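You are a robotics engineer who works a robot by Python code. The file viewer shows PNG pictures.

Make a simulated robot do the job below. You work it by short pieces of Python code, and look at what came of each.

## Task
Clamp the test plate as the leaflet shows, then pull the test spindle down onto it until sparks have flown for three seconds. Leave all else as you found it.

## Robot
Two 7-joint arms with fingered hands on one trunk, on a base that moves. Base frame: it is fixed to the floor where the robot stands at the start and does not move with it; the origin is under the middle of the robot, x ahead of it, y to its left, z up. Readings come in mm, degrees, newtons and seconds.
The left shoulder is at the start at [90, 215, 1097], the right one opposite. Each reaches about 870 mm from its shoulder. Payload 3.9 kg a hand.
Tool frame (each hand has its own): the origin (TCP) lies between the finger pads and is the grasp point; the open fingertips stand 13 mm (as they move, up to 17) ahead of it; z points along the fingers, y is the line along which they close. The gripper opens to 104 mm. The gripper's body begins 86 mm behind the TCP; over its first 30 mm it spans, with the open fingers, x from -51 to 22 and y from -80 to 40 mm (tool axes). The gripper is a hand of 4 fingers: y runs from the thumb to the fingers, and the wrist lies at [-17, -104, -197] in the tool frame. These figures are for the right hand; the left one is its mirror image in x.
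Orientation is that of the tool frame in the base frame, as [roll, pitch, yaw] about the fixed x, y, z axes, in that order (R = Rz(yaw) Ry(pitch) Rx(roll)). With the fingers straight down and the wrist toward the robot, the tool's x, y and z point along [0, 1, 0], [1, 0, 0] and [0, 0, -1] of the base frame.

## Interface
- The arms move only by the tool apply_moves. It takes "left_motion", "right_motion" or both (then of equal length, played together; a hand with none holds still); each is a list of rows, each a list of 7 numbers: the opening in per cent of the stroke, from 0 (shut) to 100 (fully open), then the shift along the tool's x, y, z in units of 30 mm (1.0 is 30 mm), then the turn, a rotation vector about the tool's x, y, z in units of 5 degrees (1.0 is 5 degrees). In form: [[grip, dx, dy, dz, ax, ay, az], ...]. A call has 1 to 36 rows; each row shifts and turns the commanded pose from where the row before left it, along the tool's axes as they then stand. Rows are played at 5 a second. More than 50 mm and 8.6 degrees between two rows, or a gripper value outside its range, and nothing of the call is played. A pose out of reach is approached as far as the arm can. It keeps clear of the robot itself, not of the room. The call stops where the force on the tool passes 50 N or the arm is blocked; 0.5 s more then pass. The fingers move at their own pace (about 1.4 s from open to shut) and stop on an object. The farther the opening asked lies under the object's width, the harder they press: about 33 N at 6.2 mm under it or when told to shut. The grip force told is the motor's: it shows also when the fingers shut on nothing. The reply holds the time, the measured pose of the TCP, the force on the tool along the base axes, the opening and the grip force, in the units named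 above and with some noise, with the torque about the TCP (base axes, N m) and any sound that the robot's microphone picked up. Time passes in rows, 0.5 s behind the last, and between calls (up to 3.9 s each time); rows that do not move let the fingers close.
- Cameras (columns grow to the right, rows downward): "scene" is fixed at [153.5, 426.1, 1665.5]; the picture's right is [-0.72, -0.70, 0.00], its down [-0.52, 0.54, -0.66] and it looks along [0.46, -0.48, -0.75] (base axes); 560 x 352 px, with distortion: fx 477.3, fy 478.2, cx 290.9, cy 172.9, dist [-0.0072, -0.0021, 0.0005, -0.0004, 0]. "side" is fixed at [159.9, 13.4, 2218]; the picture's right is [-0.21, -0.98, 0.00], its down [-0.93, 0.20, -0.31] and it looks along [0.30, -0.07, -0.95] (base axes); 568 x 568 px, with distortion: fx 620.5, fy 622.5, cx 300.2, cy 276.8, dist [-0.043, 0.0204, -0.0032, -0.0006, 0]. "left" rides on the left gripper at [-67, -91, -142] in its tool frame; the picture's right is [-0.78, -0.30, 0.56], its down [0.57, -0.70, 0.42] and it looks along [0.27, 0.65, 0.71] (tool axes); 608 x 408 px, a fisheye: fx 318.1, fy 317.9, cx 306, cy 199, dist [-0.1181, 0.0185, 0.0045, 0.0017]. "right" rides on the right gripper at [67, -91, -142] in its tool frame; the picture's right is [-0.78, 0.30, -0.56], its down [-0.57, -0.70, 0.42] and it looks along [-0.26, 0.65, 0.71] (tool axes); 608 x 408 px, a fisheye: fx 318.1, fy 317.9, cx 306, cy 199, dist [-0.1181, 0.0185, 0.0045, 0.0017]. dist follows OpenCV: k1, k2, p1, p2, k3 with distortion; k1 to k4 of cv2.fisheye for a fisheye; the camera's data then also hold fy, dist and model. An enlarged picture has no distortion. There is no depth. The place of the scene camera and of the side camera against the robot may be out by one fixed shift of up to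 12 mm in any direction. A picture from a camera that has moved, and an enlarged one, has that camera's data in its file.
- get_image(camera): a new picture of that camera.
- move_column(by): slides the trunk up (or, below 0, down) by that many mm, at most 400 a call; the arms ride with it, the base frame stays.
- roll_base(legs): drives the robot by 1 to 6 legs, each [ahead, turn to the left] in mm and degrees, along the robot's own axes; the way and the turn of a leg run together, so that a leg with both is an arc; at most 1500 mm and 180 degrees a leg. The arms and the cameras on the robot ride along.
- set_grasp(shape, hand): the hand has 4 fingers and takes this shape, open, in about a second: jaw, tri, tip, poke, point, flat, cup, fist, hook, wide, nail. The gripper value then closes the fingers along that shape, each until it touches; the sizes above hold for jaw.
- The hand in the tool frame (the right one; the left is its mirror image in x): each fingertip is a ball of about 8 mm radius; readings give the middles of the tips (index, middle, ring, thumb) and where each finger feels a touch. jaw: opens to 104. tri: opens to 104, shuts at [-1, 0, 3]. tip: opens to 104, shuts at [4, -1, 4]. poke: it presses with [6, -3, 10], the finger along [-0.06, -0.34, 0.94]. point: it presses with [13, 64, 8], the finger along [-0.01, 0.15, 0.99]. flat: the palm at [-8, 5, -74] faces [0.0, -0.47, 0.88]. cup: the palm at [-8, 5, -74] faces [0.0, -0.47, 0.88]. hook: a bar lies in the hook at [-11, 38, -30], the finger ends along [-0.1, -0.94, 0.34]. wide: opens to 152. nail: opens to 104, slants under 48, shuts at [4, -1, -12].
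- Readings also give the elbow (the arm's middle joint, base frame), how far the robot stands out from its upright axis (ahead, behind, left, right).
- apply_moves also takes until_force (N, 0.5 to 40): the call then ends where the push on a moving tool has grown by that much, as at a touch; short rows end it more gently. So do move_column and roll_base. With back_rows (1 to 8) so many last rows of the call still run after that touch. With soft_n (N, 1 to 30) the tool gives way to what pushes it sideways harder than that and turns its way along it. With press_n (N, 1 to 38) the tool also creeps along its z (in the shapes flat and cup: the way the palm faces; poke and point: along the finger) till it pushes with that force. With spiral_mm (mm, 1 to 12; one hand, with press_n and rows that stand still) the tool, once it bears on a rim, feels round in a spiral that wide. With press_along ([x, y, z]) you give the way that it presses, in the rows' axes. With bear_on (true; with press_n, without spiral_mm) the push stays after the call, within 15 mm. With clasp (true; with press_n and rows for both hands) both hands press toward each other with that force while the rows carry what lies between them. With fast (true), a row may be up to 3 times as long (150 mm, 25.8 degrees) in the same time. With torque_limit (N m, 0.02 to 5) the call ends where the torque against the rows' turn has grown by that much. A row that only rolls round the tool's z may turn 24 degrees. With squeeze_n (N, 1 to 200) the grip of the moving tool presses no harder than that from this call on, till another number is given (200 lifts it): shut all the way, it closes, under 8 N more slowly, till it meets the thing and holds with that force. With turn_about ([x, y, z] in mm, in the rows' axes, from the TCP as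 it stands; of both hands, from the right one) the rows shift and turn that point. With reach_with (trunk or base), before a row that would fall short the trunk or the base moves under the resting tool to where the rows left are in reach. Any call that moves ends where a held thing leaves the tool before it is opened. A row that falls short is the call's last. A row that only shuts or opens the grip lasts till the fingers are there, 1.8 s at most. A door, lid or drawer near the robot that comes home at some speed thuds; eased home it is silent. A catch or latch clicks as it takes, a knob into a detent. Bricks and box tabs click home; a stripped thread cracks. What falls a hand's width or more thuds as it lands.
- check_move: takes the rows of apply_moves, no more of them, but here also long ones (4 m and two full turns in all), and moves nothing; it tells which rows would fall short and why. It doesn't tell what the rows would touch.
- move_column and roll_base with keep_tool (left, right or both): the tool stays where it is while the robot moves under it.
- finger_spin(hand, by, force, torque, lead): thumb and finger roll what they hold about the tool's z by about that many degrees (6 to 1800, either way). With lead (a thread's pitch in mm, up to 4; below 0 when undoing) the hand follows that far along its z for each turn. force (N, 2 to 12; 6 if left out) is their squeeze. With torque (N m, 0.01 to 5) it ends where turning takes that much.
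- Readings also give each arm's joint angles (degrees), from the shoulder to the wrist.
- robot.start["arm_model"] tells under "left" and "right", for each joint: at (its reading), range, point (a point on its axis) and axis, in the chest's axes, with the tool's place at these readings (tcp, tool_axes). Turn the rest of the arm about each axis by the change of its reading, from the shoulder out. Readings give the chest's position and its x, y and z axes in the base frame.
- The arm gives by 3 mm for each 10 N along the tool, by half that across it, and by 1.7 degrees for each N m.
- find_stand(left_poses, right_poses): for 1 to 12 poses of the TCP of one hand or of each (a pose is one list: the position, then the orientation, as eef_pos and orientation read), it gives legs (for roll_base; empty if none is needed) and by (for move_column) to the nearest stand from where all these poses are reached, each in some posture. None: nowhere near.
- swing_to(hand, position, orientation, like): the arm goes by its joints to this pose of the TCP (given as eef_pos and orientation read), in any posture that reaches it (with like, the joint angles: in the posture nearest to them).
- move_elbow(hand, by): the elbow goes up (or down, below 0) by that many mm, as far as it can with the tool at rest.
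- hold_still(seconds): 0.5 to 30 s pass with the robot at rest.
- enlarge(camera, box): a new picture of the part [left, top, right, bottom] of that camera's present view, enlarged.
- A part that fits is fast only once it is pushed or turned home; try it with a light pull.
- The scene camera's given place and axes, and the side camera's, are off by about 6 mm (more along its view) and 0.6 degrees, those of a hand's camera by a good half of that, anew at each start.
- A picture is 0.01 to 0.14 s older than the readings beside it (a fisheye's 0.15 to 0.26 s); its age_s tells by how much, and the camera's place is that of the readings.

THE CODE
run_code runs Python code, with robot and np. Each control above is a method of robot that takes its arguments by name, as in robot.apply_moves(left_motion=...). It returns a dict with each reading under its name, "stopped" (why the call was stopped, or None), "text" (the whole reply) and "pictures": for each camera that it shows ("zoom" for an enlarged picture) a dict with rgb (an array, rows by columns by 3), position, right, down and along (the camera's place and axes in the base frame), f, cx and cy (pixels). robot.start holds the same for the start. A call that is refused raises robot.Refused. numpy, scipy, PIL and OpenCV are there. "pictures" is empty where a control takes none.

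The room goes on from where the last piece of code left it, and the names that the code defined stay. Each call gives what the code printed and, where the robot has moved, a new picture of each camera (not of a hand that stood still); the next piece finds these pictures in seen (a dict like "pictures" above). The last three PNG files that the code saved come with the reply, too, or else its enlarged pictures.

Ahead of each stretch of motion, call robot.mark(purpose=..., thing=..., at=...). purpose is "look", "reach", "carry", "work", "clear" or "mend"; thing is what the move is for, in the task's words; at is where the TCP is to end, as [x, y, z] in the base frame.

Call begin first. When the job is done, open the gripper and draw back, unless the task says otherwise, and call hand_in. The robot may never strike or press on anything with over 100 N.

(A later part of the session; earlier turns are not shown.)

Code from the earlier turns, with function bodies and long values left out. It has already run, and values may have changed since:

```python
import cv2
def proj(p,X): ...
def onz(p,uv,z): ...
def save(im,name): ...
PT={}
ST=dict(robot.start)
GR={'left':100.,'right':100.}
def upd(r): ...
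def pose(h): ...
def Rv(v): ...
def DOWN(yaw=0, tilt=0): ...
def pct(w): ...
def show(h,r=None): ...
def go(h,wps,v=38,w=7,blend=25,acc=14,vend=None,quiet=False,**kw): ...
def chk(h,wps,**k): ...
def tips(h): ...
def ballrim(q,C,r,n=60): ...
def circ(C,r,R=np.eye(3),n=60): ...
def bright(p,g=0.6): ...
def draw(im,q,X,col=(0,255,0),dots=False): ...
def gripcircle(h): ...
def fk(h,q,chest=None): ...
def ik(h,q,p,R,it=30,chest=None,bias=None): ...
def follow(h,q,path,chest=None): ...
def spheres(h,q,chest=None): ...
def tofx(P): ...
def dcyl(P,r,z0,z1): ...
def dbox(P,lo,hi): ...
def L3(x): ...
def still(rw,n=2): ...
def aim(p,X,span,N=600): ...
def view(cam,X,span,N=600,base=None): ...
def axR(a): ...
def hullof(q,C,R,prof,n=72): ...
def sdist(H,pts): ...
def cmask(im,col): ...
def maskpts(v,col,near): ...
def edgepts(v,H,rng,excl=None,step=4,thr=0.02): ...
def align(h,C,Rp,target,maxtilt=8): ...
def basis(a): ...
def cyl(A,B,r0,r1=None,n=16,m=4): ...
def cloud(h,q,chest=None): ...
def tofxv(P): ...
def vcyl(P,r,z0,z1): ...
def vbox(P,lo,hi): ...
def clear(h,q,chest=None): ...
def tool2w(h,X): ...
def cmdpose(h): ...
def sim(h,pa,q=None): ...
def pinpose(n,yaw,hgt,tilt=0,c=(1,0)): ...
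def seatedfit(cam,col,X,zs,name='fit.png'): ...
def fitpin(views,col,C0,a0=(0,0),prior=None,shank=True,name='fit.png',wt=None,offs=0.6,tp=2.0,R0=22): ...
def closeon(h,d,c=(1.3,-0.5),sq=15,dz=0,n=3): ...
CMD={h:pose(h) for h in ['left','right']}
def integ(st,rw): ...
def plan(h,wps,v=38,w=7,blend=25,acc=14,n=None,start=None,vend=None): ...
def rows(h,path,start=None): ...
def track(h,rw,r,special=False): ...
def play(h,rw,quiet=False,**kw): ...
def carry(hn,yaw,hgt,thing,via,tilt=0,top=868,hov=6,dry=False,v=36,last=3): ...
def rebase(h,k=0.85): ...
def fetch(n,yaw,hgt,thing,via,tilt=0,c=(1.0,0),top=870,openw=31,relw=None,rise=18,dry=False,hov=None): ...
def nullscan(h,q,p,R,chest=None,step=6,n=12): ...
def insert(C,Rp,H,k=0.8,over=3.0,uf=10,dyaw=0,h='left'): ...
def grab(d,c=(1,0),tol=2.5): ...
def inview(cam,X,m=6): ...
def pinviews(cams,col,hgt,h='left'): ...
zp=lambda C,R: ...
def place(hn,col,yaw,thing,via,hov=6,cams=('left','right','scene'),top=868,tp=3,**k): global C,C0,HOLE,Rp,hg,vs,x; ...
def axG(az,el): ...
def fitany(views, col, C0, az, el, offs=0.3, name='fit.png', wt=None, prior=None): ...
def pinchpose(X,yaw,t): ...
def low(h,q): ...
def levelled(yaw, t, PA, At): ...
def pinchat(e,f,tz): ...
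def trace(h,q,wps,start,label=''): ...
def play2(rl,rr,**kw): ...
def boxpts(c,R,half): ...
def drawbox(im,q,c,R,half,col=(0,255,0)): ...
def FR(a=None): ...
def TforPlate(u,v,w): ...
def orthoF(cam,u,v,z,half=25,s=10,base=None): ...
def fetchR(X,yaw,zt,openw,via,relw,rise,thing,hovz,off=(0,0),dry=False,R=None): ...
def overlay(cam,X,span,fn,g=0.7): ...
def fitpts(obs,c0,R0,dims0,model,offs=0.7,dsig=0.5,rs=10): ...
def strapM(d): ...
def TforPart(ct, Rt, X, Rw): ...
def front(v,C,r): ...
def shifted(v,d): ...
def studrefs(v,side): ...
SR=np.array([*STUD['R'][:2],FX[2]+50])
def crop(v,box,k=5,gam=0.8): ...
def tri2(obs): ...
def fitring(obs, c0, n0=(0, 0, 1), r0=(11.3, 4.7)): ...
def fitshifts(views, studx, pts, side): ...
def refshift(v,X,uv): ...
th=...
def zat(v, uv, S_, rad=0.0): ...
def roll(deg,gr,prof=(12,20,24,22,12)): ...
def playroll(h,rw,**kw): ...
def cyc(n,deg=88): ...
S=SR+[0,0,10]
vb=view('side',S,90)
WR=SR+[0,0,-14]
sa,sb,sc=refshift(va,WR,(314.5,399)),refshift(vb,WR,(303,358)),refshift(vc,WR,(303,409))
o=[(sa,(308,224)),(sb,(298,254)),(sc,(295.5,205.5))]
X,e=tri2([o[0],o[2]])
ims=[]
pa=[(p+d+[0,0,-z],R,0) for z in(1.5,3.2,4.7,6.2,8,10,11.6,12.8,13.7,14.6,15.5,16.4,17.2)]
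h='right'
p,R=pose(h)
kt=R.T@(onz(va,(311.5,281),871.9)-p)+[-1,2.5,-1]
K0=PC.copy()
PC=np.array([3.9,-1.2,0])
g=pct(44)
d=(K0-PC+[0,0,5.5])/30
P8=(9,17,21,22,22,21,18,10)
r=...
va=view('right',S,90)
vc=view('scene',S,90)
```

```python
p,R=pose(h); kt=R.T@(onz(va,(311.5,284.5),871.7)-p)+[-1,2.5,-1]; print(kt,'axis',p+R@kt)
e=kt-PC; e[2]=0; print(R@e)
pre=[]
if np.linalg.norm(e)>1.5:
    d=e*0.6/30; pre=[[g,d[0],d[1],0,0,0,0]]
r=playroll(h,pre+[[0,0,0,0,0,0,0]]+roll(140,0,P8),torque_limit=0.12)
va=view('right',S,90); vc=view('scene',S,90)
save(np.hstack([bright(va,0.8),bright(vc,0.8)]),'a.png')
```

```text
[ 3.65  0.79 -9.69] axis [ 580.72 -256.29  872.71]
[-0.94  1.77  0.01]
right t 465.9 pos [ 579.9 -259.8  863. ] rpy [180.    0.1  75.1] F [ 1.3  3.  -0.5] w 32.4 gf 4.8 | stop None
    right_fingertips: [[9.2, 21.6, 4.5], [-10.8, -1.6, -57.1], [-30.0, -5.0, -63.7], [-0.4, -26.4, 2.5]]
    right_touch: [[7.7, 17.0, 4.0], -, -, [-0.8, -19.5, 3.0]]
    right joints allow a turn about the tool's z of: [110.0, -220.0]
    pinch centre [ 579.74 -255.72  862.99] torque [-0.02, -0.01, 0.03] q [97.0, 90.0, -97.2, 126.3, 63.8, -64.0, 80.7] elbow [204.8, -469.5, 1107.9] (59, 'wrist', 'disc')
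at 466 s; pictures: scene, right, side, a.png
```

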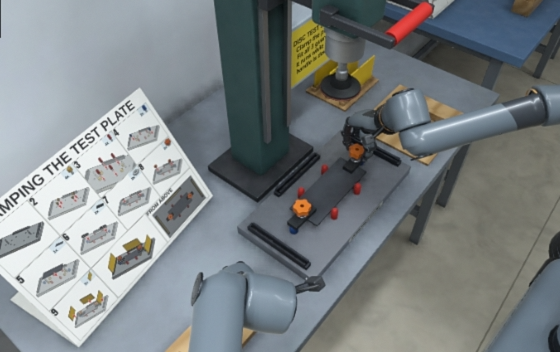

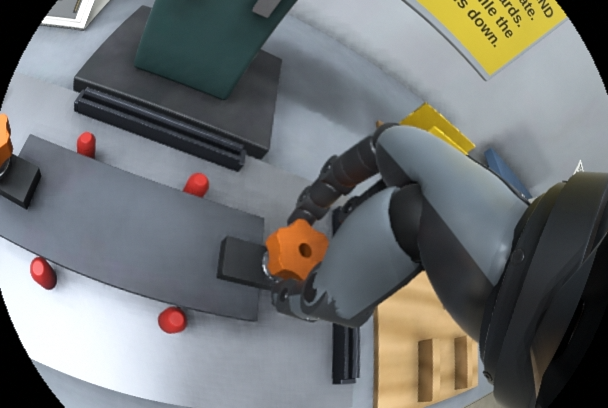

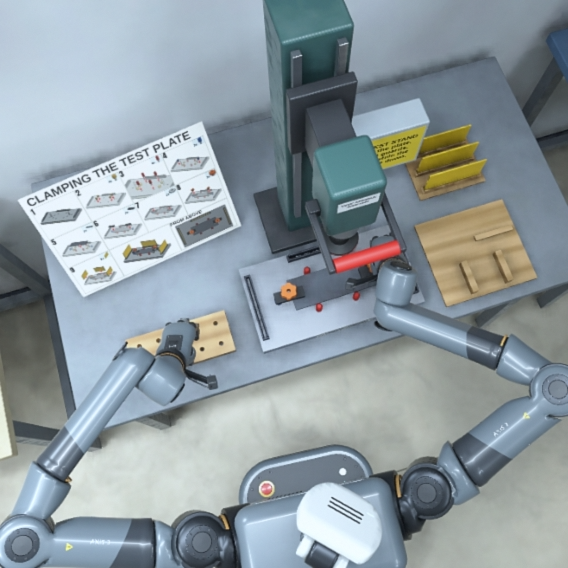

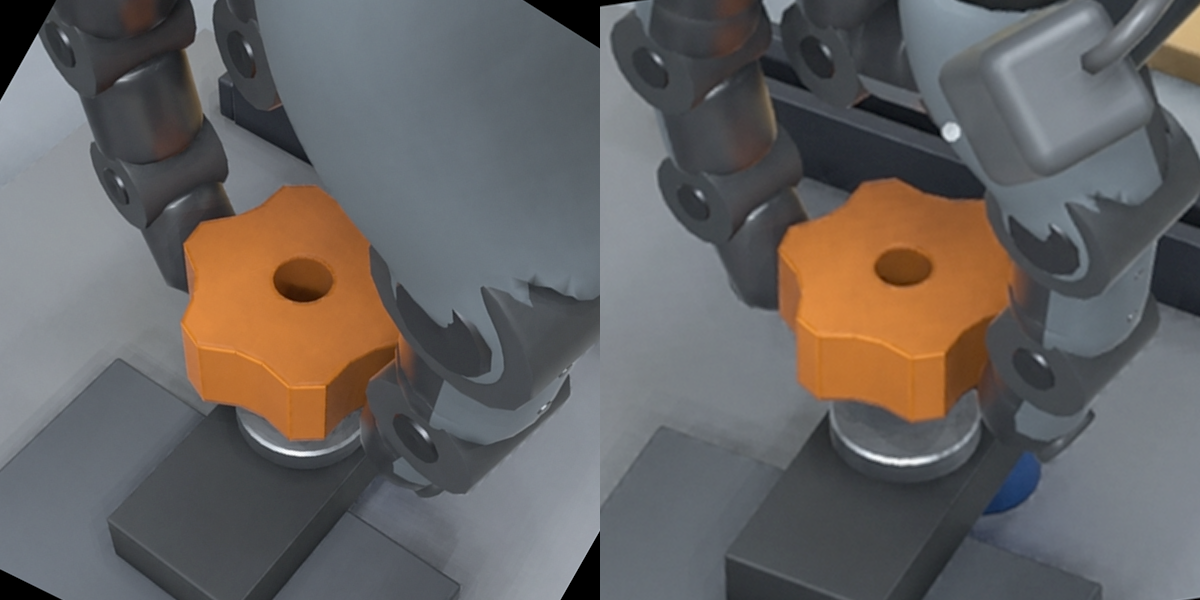

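```python
def cyc(n,deg=140): 
    return ([[g,0,0,0,0,0,0]]+roll(-deg,g,P8)+[[0,0,0,0,0,0,0]]+roll(deg,0,P8))*n
for i in range(4):
    r=playroll(h,cyc(2),torque_limit=0.12)
    if r['stopped'] or clear(h,r['right_joint angles'])[0]<35 or np.linalg.norm(r['right_wrist_force'])>8 or r['right_wrist_torque'][2]>0.1: break
va=view('right',S,90); vc=view('scene',S,90)
save(np.hstack([bright(va,0.8),bright(vc,0.8)]),'a.png')
```

```text
right t 477.1 pos [ 579.9 -259.9  863.2] rpy [180.    0.2  75.1] F [1.1 1.6 0.3] w 32.2 gf 3.5 | stop None
    right_fingertips: [[8.6, 23.1, 3.9], [-10.8, -1.6, -57.1], [-30.8, -3.9, -64.1], [-0.4, -26.4, 2.5]]
    right_touch: [[7.8, 17.5, 3.7], -, -, [0.5, -19.2, 2.6]]
    right joints allow a turn about the tool's z of: [110.0, -220.0]
    pinch centre [ 579.74 -255.82  863.19] torque [0.0, -0.01, 0.03] q [91.0, 89.9, -90.6, 126.3, 63.2, -65.7, 80.0] elbow [202.7, -470.3, 1098.0] (59, 'wrist', 'disc')
right t 488.9 pos [ 580.3 -258.9  863.9] rpy [179.7   0.1  75.1] F [-0.4  3.7  0. ] w 32.2 gf 8.3 | stop None
    right_fingertips: [[8.6, 23.1, 3.9], [-10.8, -1.6, -57.1], [-29.8, -4.7, -63.5], [-0.9, -25.4, 2.4]]
    right_touch: [[8.9, 17.9, 4.1], -, -, [-0.4, -18.5, 3.7]]
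    right joints allow a turn about the tool's z of: [110.0, -220.0]
    pinch centre [ 580.14 -254.82  863.89] torque [0.01, 0.02, 0.02] q [87.9, 89.9, -87.2, 126.5, 62.6, -66.5, 79.8] elbow [206.7, -473.4, 1093.9] (59, 'wrist', 'disc')
right t 500.4 pos [ 580.5 -258.6  863.2] rpy [179.9   0.1  75. ] F [-0.4  4.6  0.6] w 32.1 gf 7.7 | stop None
    right_fingertips: [[8.9, 21.8, 3.8], [-11.2, -3.1, -57.4], [-29.9, -4.3, -65.7], [0.5, -25.4, 3.5]]
    right_touch: [[6.4, 17.9, 4.0], -, -, [-0.2, -20.0, 2.9]]
    right joints allow a turn about the tool's z of: [110.0, -220.0]
    pinch centre [ 580.35 -254.52  863.19] torque [0.01, 0.0, 0.01] q [88.3, 89.8, -87.6, 126.3, 62.9, -66.3, 79.9] elbow [207.0, -473.0, 1095.9] (58, 'wrist', 'disc')
right t 512.4 pos [ 580.4 -257.9  862.6] rpy [180.    0.2  75. ] F [0.6 4.2 0.2] w 33.5 gf 7.5 | stop None
    right_fingertips: [[8.9, 21.8, 3.8], [-11.2, -3.1, -57.4], [-30.5, -4.1, -64.3], [0.5, -25.4, 3.5]]
    right_touch: [[6.2, 17.3, 4.4], -, -, [1.3, -20.1, 1.5]]
    right joints allow a turn about the tool's z of: [110.0, -220.0]
    pinch centre [ 580.25 -253.82  862.59] torque [0.05, -0.02, 0.02] q [87.3, 89.8, -86.3, 126.2, 63.0, -66.7, 79.5] elbow [205.9, -474.4, 1091.7] (59, 'wrist', 'disc')
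at 512 s; pictures: scene, side, a.png
```

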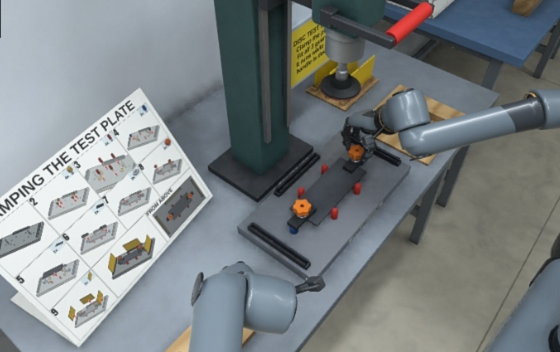

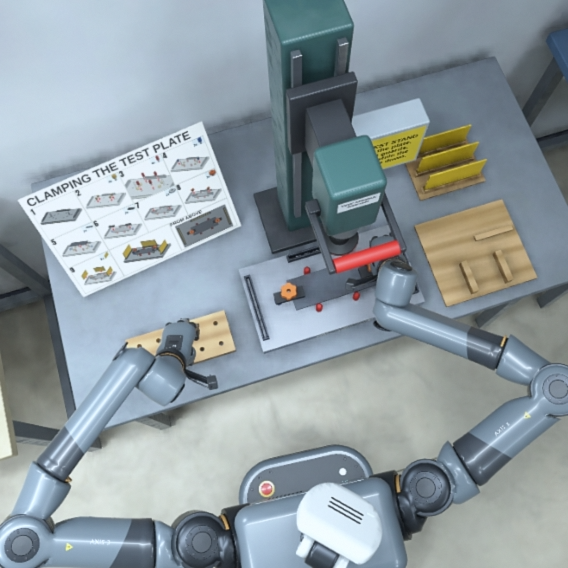

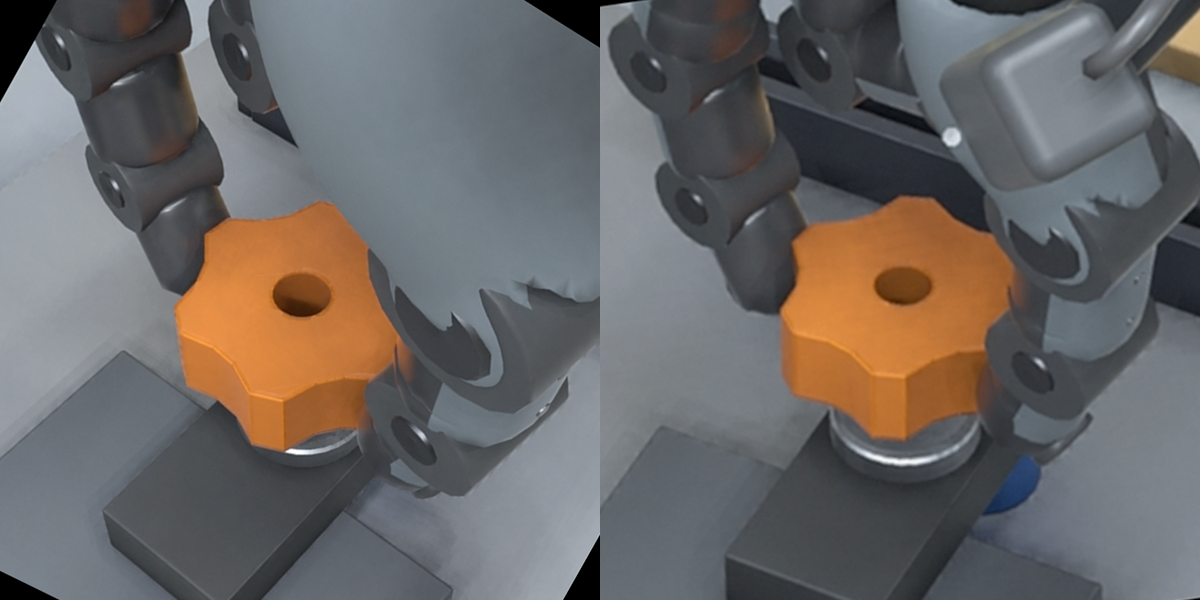

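```python
R=pose(h)[1]; d=R.T@np.array([0,1.0,0])/30
for i in range(3):
    rw=cyc(1)
    if i==0: rw=rw[:1]+[[g,d[0],d[1],0,0,0,0]]+rw[1:]
    r=playroll(h,rw,torque_limit=0.12)
    if r['stopped'] or np.linalg.norm(r['right_wrist_force'])>8 or r['right_wrist_torque'][2]>0.1: break
va=view('right',S,90); vc=view('scene',S,90)
save(np.hstack([bright(va,0.8),bright(vc,0.8)]),'a.png')
```

```text
right t 519.0 pos [ 580.5 -257.8  862.6] rpy [179.9  -0.2  75.2] F [0.5 0.  0. ] w 33.5 gf 3.5 | stop None
    right_fingertips: [[8.9, 21.8, 3.8], [-10.9, -1.8, -57.3], [-30.7, -4.6, -64.2], [-1.4, -25.5, 2.5]]
    right_touch: [[8.6, 16.9, 2.9], -, -, [-0.2, -18.6, 2.5]]
    right joints allow a turn about the tool's z of: [110.0, -220.0]
    pinch centre [ 580.34 -253.72  862.61] torque [0.03, 0.02, 0.0] q [86.0, 89.8, -84.8, 126.3, 63.0, -66.9, 79.2] elbow [204.4, -476.7, 1085.8] (60, 'wrist', 'disc')
right t 525.6 pos [ 582.4 -257.8  864. ] rpy [179.7   0.   80.4] F [ 1.6 -0.8  0.2] w 31.3 gf 8.6 | stop stopped in row 18 (right hand): the torque grew by the amount asked; the commanded pose is now the measured one
    right_fingertips: [[8.8, 21.7, 4.5], [-10.9, -1.8, -57.3], [-30.5, -5.5, -64.2], [-0.1, -26.0, 3.3]]
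    right_touch: [[6.9, 15.4, 3.2], -, -, [1.0, -19.9, 2.3]]
    right joints allow a turn about the tool's z of: [120.0, -220.0]
    stopped in row 18 (right hand): the torque grew by the amount asked; the commanded pose is now the measured one
    pinch centre [ 581.87 -253.75  863.99] torque [0.0, -0.03, 0.14] q [84.1, 90.6, -83.3, 126.1, 63.5, -63.3, 73.5] elbow [201.4, -476.5, 1092.1] (66, 'wrist', 'disc')
at 526 s; pictures: scene, right, side, a.png
```

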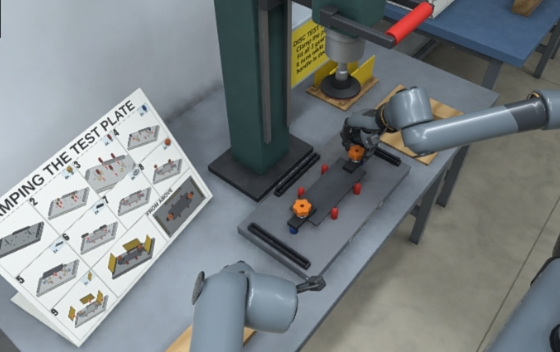

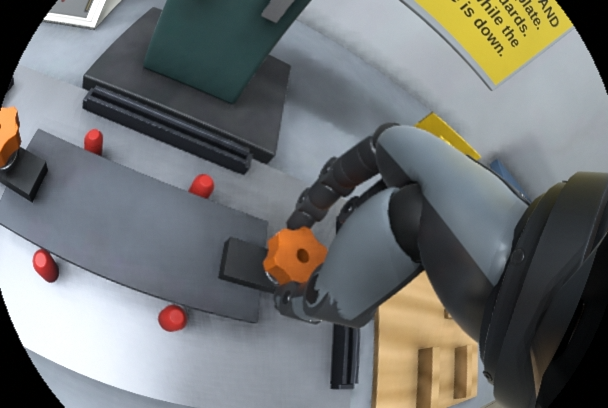

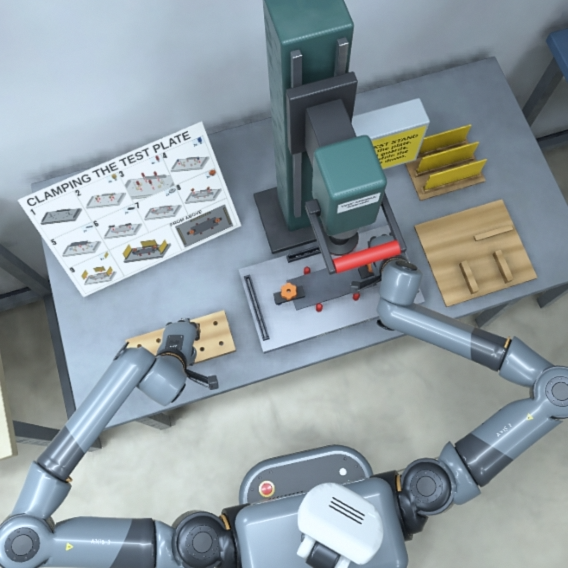

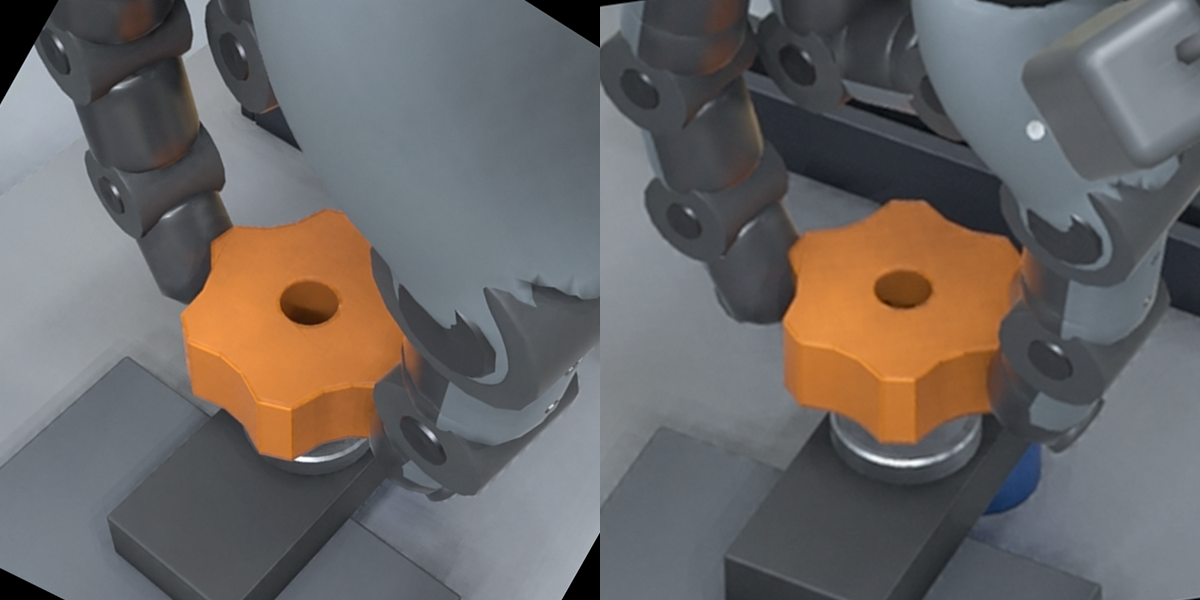

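```python
d=np.array([0,0,1.5])/30
r=playroll(h,[[g,0,0,0,0,0,0],[g,d[0],d[1],d[2],0,0,0]]+roll(-66,g,(12,21,21,12))+[[g,0,0,0,0,0,0],[0,0,0,0,0,0,0]],squeeze_n=33)
va=view('right',S,90); a0=bright(va,0.8)
t0=r['right_wrist_torque'][2]; lim=float(np.clip(0.62-t0,0.4,0.8)); print(lim)
r=playroll(h,[[0,0,0,0,0,0,1.0]]*7+[[0,0,0,0,0,0,0.7]]*9,torque_limit=lim)
va=view('right',S,90); save(np.hstack([a0,bright(va,0.8)]),'b.png')
```

```text
right t 529.5 pos [ 583.2 -255.   862.5] rpy [179.8   0.2 146.3] F [-2.2 -0.5 -0.1] w 28.0 gf 33.1 | stop None
    left_mean force: [0.0, 0.13, -0.08]
    right_mean force: [-0.52, 0.06, -0.14]
    right_fingertips: [[9.2, 19.5, 3.8], [-11.4, -3.8, -50.8], [-29.8, -7.0, -59.1], [-2.1, -26.2, 2.8]]
    right_touch: [[7.7, 16.0, 4.1], -, -, [0.5, -19.9, 2.9]]
    right joints allow a turn about the tool's z of: [180.0, -150.0]
    pinch centre [ 579.29 -253.83  862.48] torque [0.0, -0.01, -0.09] q [82.7, 88.6, -76.6, 106.1, 119.6, -53.0, -27.3] elbow [211.5, -471.8, 1087.3] (92, 'fore', 'disc')
0.71
right t 535.5 pos [ 588.8 -247.7  863.7] rpy [179.3  -0.7  80.3] F [21.3 22.1  0.1] w 5.2 gf 33.2 | stop None
    right_fingertips: [[6.7, 8.4, 4.9], [-10.7, -3.4, -58.0], [-30.0, -4.2, -64.1], [12.6, 4.0, -3.8]]
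    right_touch: [[6.7, 5.4, 5.6], -, -, [8.2, 2.6, 2.8]]
    right joints allow a turn about the tool's z of: [140.0, -220.0]
    pinch centre [ 588.27 -243.65  863.73] torque [0.01, -0.05, 0.01] q [84.1, 90.0, -83.6, 126.0, 62.5, -62.9, 75.3] elbow [205.7, -476.2, 1092.0] (58, 'wrist', 'disc')
at 535 s; pictures: scene, right, left, side, b.png
```

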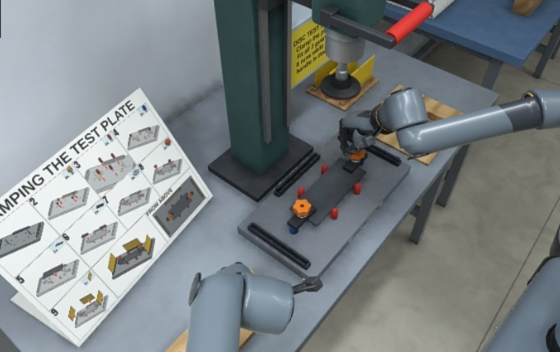

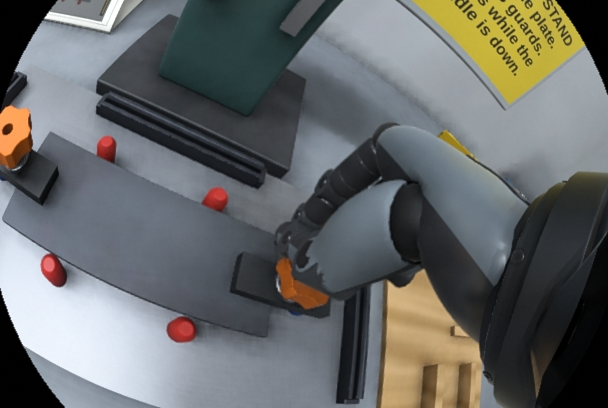

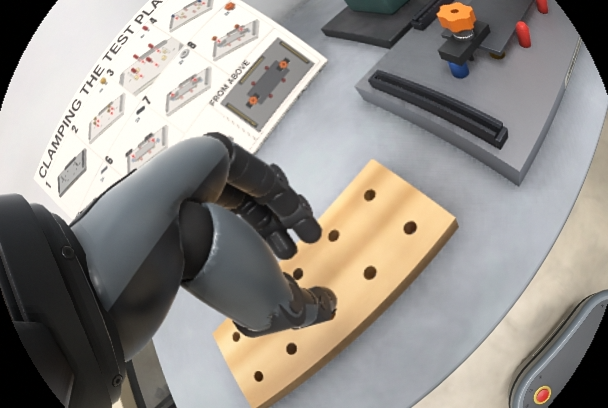

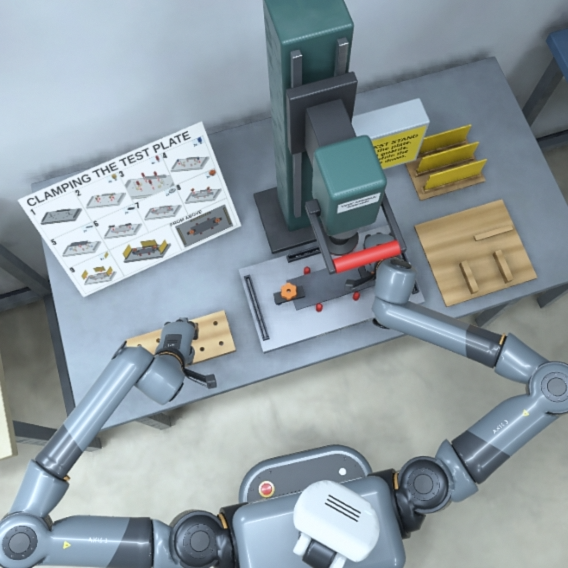

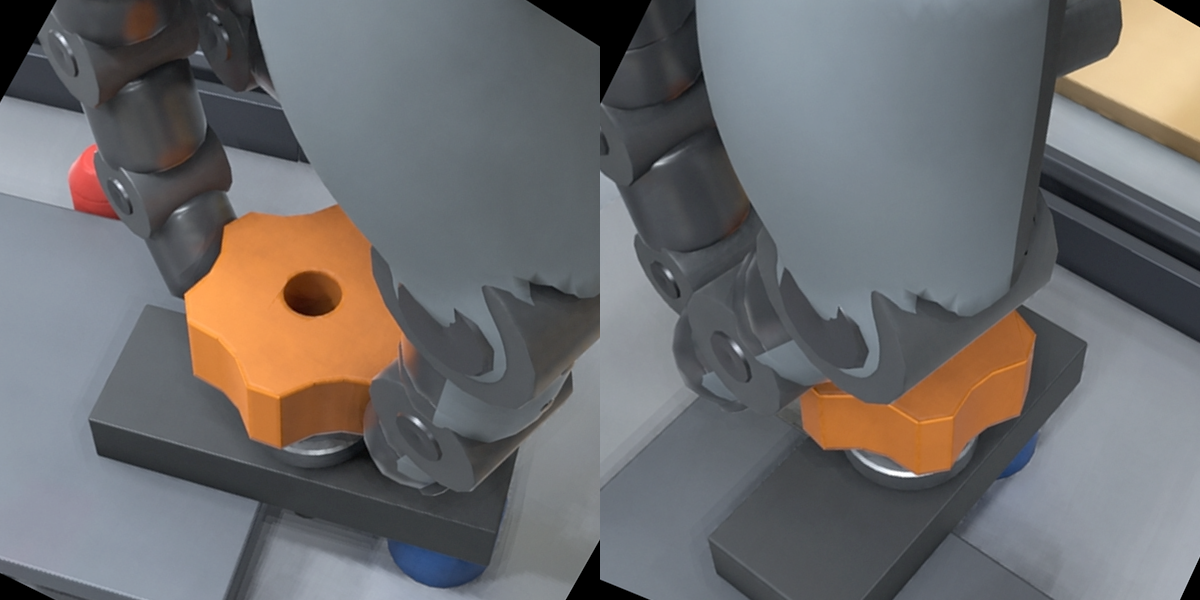

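```python
h='right'
print([l for l in ST['text'].split('\n') if 'robot x' in l or 'left_eef' in l or 'chest pos' in l or 'sound' in l])
p,R=pose(h)
robot.mark(purpose='mend',thing='star knob',at=L3(p+[3,3,24]))
d=R.T@np.array([9.0,12.0,0])/30; u=R.T@np.array([0,0,1.])/30
r=upd(robot.apply_moves(right_motion=[[0,*(d*0.5),0,0,0],[0,*(d*0.5),0,0,0],[0,*(u*5),0,0,0],[0,*(u*10),0,0,0],[0,*(u*9),0,0,0]],squeeze_n=8)); CMD[h]=pose(h); GR[h]=0; show(h,r)
print([l for l in ST['text'].split('\n') if 'robot x' in l or 'left_eef' in l or 'chest pos' in l or 'sound' in l])
vc=view('scene',S,120); vb=view('side',S,120); save(np.hstack([bright(vc,0.8),bright(vb,0.8)]),'a.png')
```

```text
['left_eef_pos: [479.5, 191.7, 873.2]', 'robot x, y, heading: [-2.5, -0.8, 0.3]', 'chest position: [3.6, 3.1, 1000.2]']
right t 537.0 pos [ 588.4 -249.1  881.8] rpy [179.7  -0.3  79.6] F [-0.8 -0.1 -1.1] w 0.0 gf 10.8 | stop stopped in row 5 (right hand): the held thing left the tool; the commanded pose is now the measured one
    right_fingertips: [[7.2, 3.8, 3.3], [-10.3, -3.8, -48.3], [-30.9, -6.7, -56.8], [-1.0, -6.2, 1.9]]
    right joints allow a turn about the tool's z of: [140.0, -210.0]
    stopped in row 5 (right hand): the held thing left the tool; the commanded pose is now the measured one
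['left_eef_pos: [476.6, 186.5, 875.2]', 'robot x, y, heading: [-2.7, -0.8, -0.1]', 'chest position: [-0.5, -0.2, 1000.8]']
at 537 s; pictures: scene, right, left, side, a.png
```

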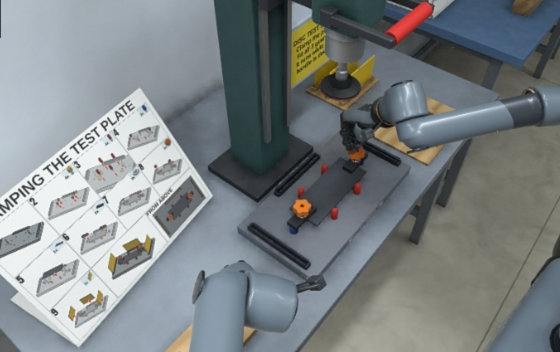

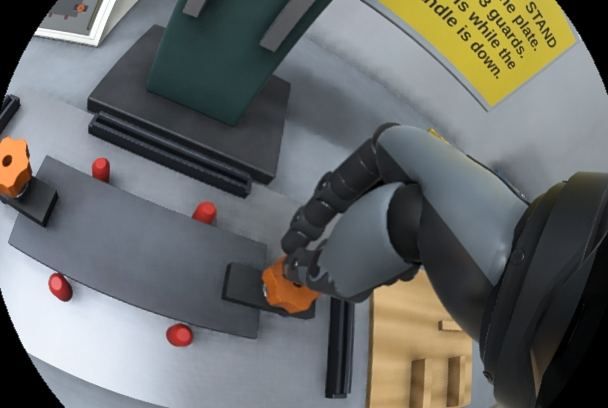

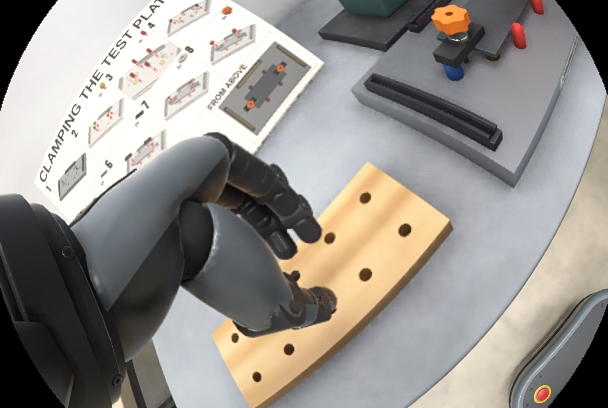

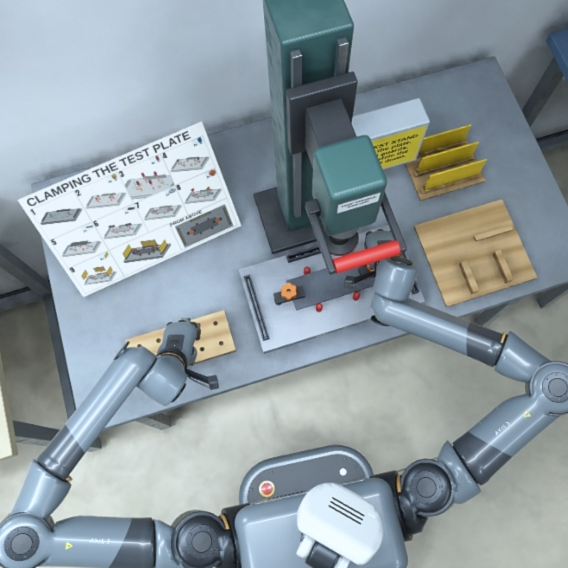

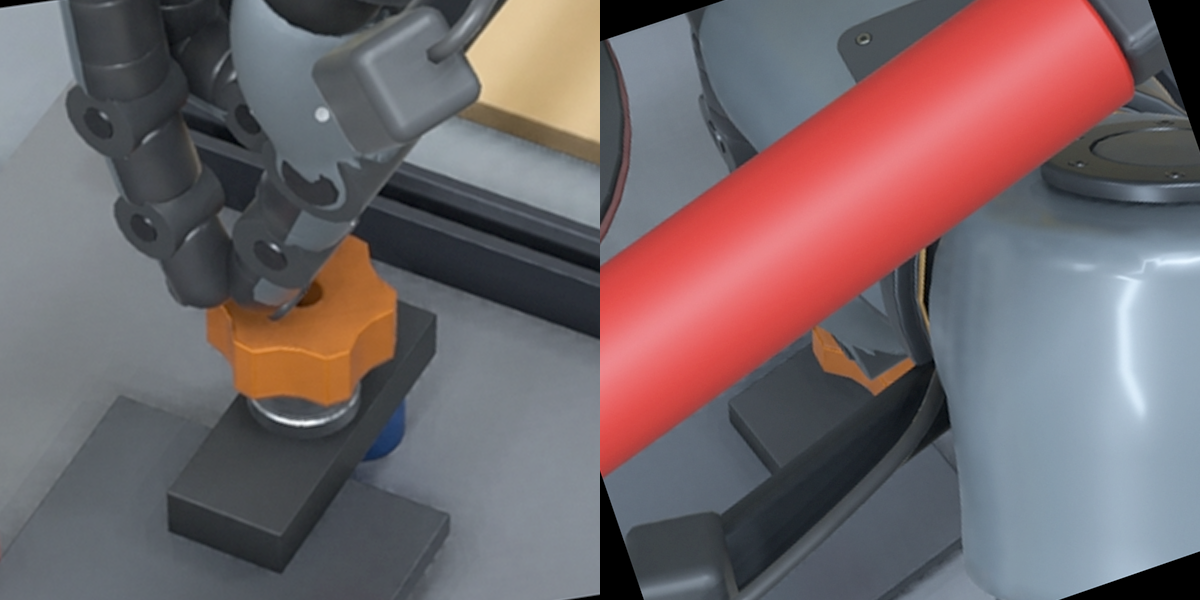

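```python
h='right'
AXR=np.array([580.6,-254.8]); PC=np.array([-0.7,0.3,0]); R2=DOWN(40)
T=np.r_[AXR,862.]-R2@PC
robot.mark(purpose='mend',thing='star knob',at=L3(T))
p0,R0=CMD[h]
r=go(h,[(T+[0,0,30],R2,pct(30))],v=10,w=8,acc=6)
r=upd(robot.set_grasp(shape='tri',hand='right')); GR[h]=100; rebase(h)
g=pct(50)
r=play(h,still(rows(h,[(T+[0,0,29],R2,g),(T+[0,0,27],R2,g),(T+[0,0,24],R2,g)]),1))
va=view('right',S,100); vc=view('scene',S,100); save(np.hstack([bright(va,0.8),bright(vc,0.8)]),'a.png')
```

```text
right t 538.9 pos [ 580.8 -252.3  892.7] rpy [179.9   0.  130. ] F [-0.3 -0.3 -0.1] w 29.8 gf 0.2 | stop None
    right_fingertips: [[9.2, 22.2, 4.2], [-11.0, -2.6, -45.7], [-29.3, -7.3, -53.9], [-0.2, -24.4, 3.2]]
    right joints allow a turn about the tool's z of: [190.0, -160.0]
    meas-cmd [0.62 1.51 0.49]
right t 541.4 pos [ 580.1 -254.6  886.1] rpy [179.8   0.  130. ] F [-0.6 -0.1  0.7] w 52.6 gf 2.9 | stop None
    right_fingertips: [[10.1, 35.1, 3.6], [-10.3, 34.8, 3.6], [-29.9, -7.1, -54.9], [-0.1, -31.8, 2.2]]
    right joints allow a turn about the tool's z of: [170.0, -160.0]
    meas-cmd [ 0.13 -0.1   0.07]
at 541 s; pictures: scene, right, side, a.png
```

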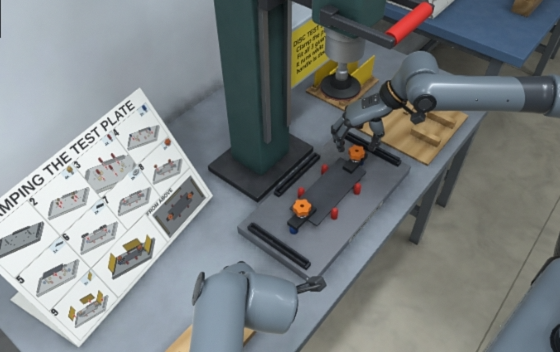

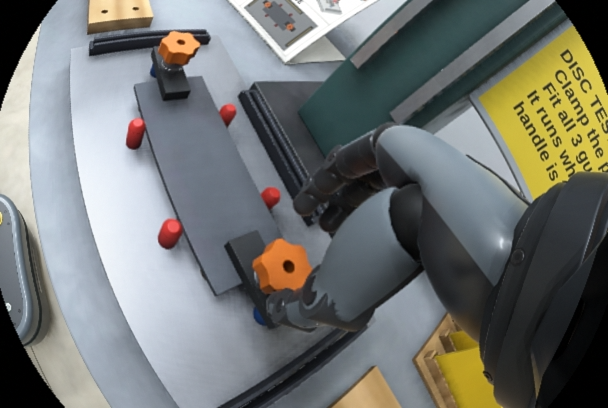

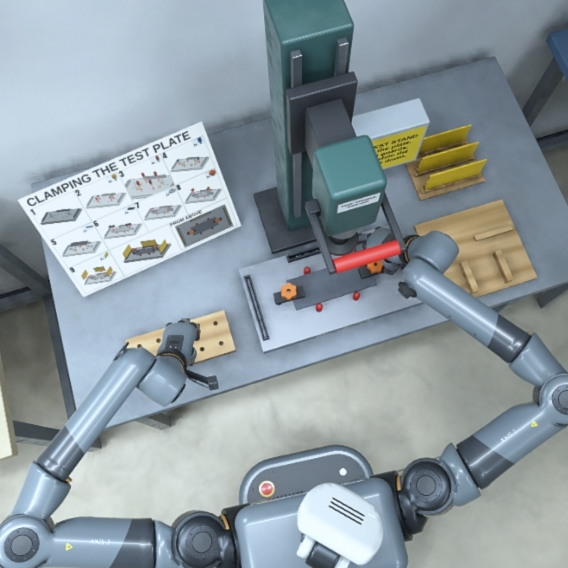

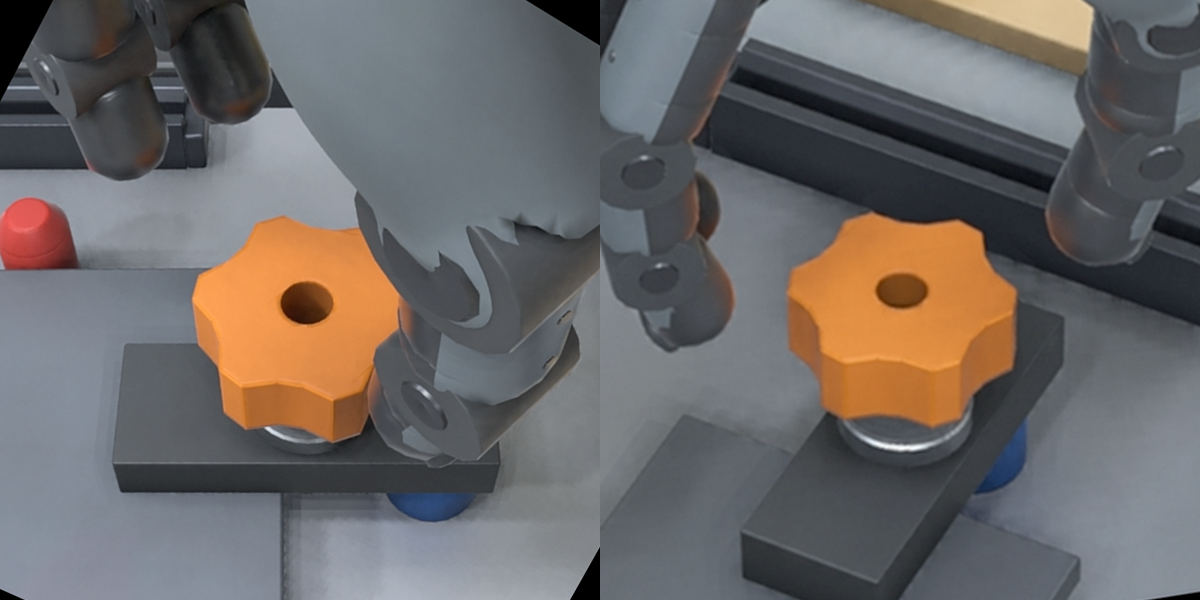

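```python
p,R=pose(h); kt=R.T@(onz(va,(307,302),866.2)-p)+[-1,2.5,-1]; print(kt,'axis',p+R@kt)
e=(kt-PC); e[2]=0; rebase(h); p0,R0=CMD[h]; T=p0+R@(e*0.8); T[2]=p0[2]-(p[2]-862.3)
r=go(h,[([T[0],T[1],T[2]+15],R0,g),(T,R0,g)],v=8,acc=4,blend=6,until_force=5)
if r['stopped'] is None:
    robot.mark(purpose='work',thing='star knob',at=L3(T))
    r=playroll(h,[[0,0,0,0,0,0,0]]*2,squeeze_n=33)
va=view('right',S,90); a0=bright(va,0.8); save(a0,'a.png')
```

```text
[-1.94 -0.95 18.89] axis [ 580.67 -256.65  867.21]
right t 542.7 pos [ 580.7 -256.9  862.3] rpy [179.8   0.  130. ] F [ 0.1  0.1 -0.3] w 50.4 gf 0.1 | stop None
    right_fingertips: [[10.1, 33.3, 4.0], [-11.2, 33.6, 4.2], [-30.4, -6.4, -54.4], [-0.1, -33.7, 3.3]]
    right joints allow a turn about the tool's z of: [190.0, -170.0]
    meas-cmd [ 0.52 -0.64  0.01]
right t 544.2 pos [ 580.2 -257.2  861.9] rpy [179.8   0.  129.9] F [-0.3 -0.4  0.2] w 26.3 gf 32.8 | stop None
    left_mean force: [0.06, 0.06, 0.01]
    right_mean force: [-0.04, 0.01, 0.03]
    right_fingertips: [[8.1, 21.6, 4.5], [-10.7, 21.7, 3.0], [-30.0, -7.1, -57.1], [0.1, -23.6, 3.2]]
    right_touch: [[8.0, 17.4, 4.4], [-7.6, 18.1, 2.1], -, [-0.8, -18.2, 2.7]]
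    right joints allow a turn about the tool's z of: [190.0, -170.0]
    pinch centre [ 580.88 -257.54  861.9 ] torque [0.0, 0.03, -0.04] q [81.5, 92.4, -77.9, 115.2, 103.4, -46.3, -0.8] elbow [191.4, -480.8, 1093.6] (107, 'fore', 'disc')
at 544 s; pictures: scene, right, side, a.png
```

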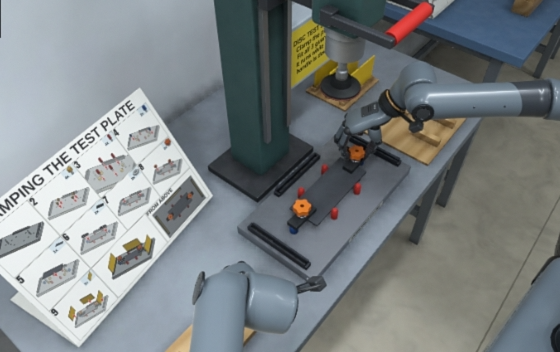

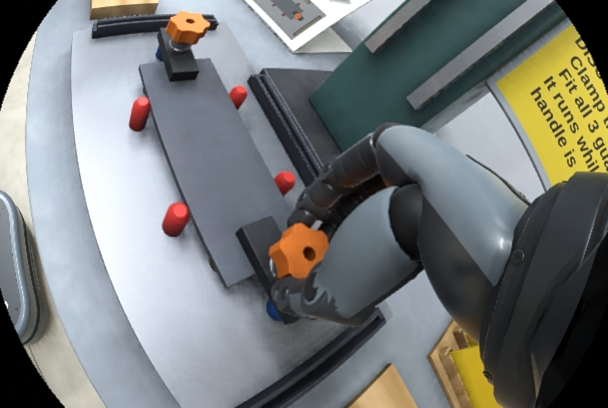

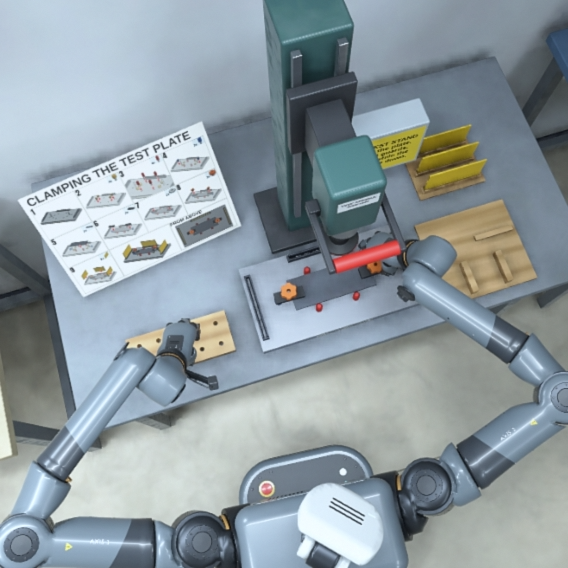

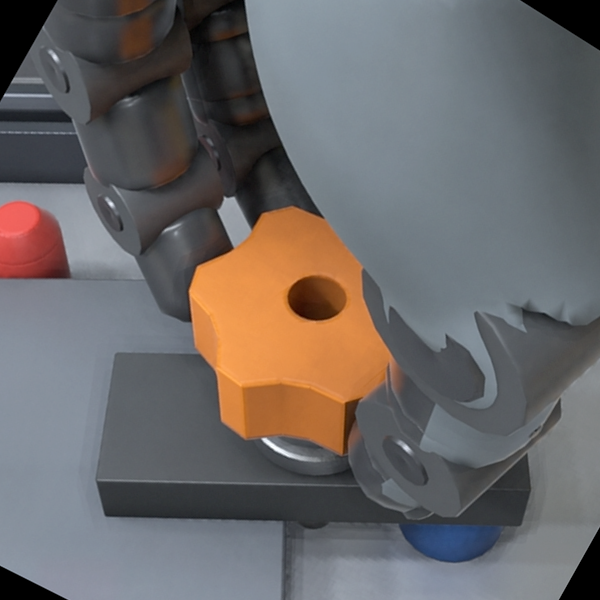

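```python
PC=np.array([-0.8,-0.3,0])
r=playroll(h,[[0,0,0,0,0,0,0.6]]*8,torque_limit=0.66)
va=view('right',S,90); save(np.hstack([a0,bright(va,0.8)]),'a.png')
```

```text
right t 546.7 pos [ 578.6 -253.5  861.2] rpy [-179.8   -0.1  111.6] F [-0.4  0.5  0.5] w 22.6 gf 33.1 | stop stopped in row 8 (right hand): the torque grew by the amount asked; the commanded pose is now the measured one
    right_fingertips: [[9.3, 19.5, 4.9], [-11.3, 22.2, 4.4], [-29.4, -3.7, -65.0], [-5.2, -23.9, 1.3]]
    right_touch: [[5.1, 15.8, 3.8], [-10.0, 16.8, 3.1], -, [-4.1, -19.4, 1.7]]
    right joints allow a turn about the tool's z of: [170.0, -190.0]
    stopped in row 8 (right hand): the torque grew by the amount asked; the commanded pose is now the measured one
    pinch centre [ 578.62 -254.35  861.2 ] torque [-0.04, -0.02, 0.63] q [81.1, 93.5, -79.7, 122.0, 82.9, -47.2, 31.5] elbow [183.3, -483.1, 1090.8] (108, 'wrist', 'disc')
at 547 s; pictures: scene, right, side, a.png
```

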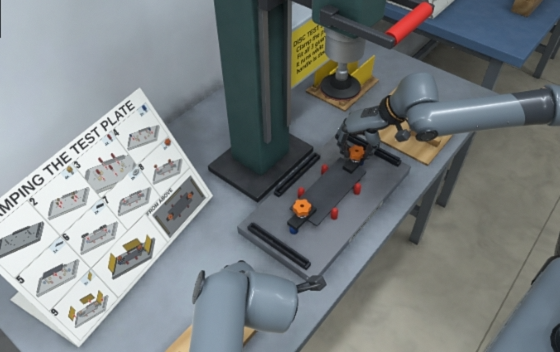

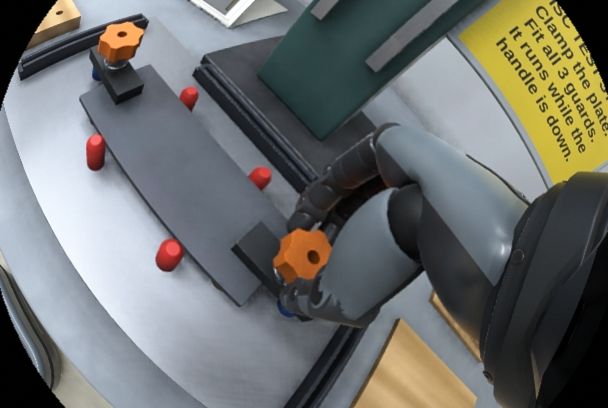

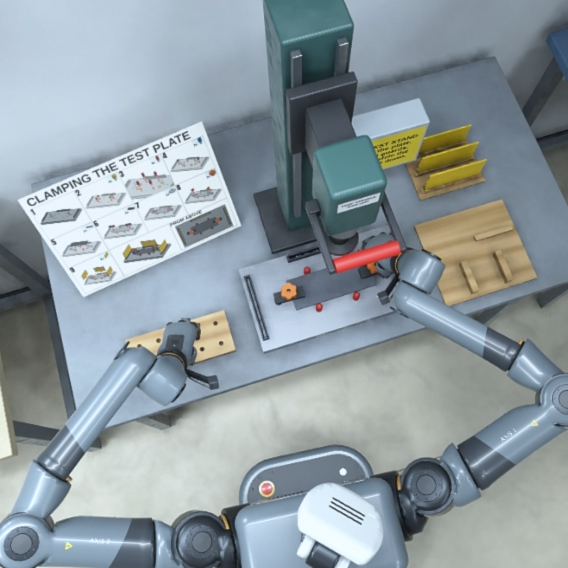

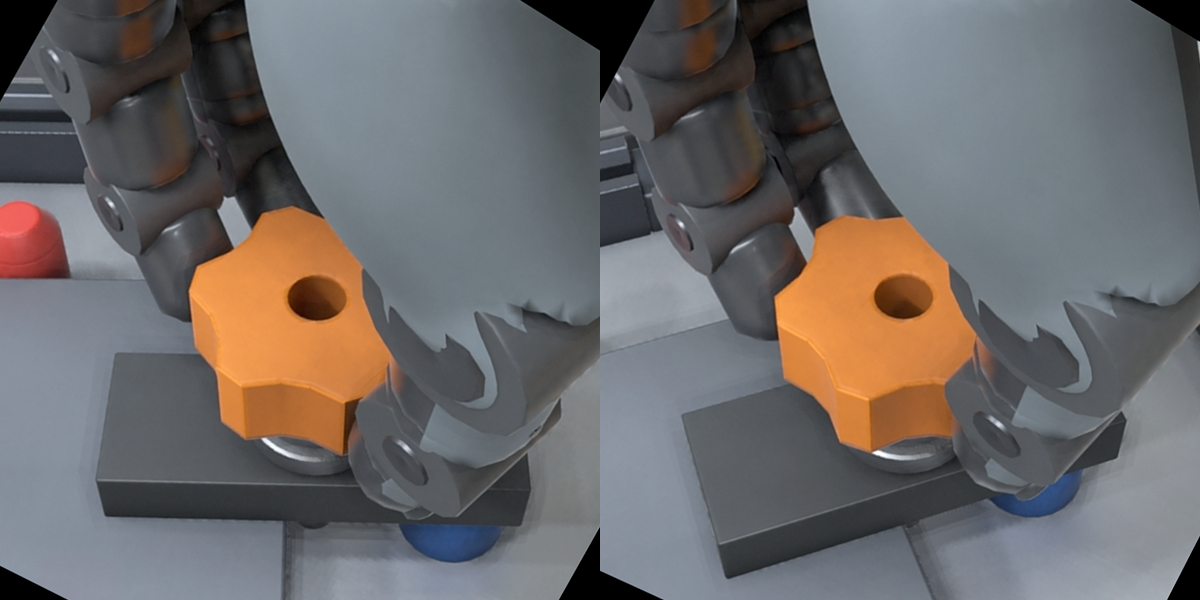

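```python
v1=view('side',np.array([825,-510,840.]),300); v2=view('scene',np.array([825,-510,840.]),330)
save(bright(v1,0.8),'a.png'); save(bright(v2,0.8),'b.png')
v3=view('side',np.array([780,-300,950.]),420); save(bright(v3,0.8),'c.png')
print({k:(v,tofx(v)) for k,v in PT.items() if k.startswith('g')})
```

```text
{'g1L': (array([ 768.72, -441.39,  871.94]), array([307.3 , 171.36, 871.94])), 'g1R': (array([ 780.76, -589.6 ,  872.66]), array([455.99, 169.72, 872.66])), 'g2L': (array([ 818.71, -436.95,  871.99]), array([307.47, 221.55, 871.99])), 'g2R': (array([ 831.62, -585.5 ,  872.09]), array([456.57, 220.75, 872.09])), 'g3R': (array([ 881.12, -580.62,  872.66]), array([456.27, 270.49, 872.66])), 'g3L': (array([ 870.86, -432.72,  871.09]), array([308.05, 273.87, 871.09]))}
at 547 s; pictures: a.png, b.png, c.png
```

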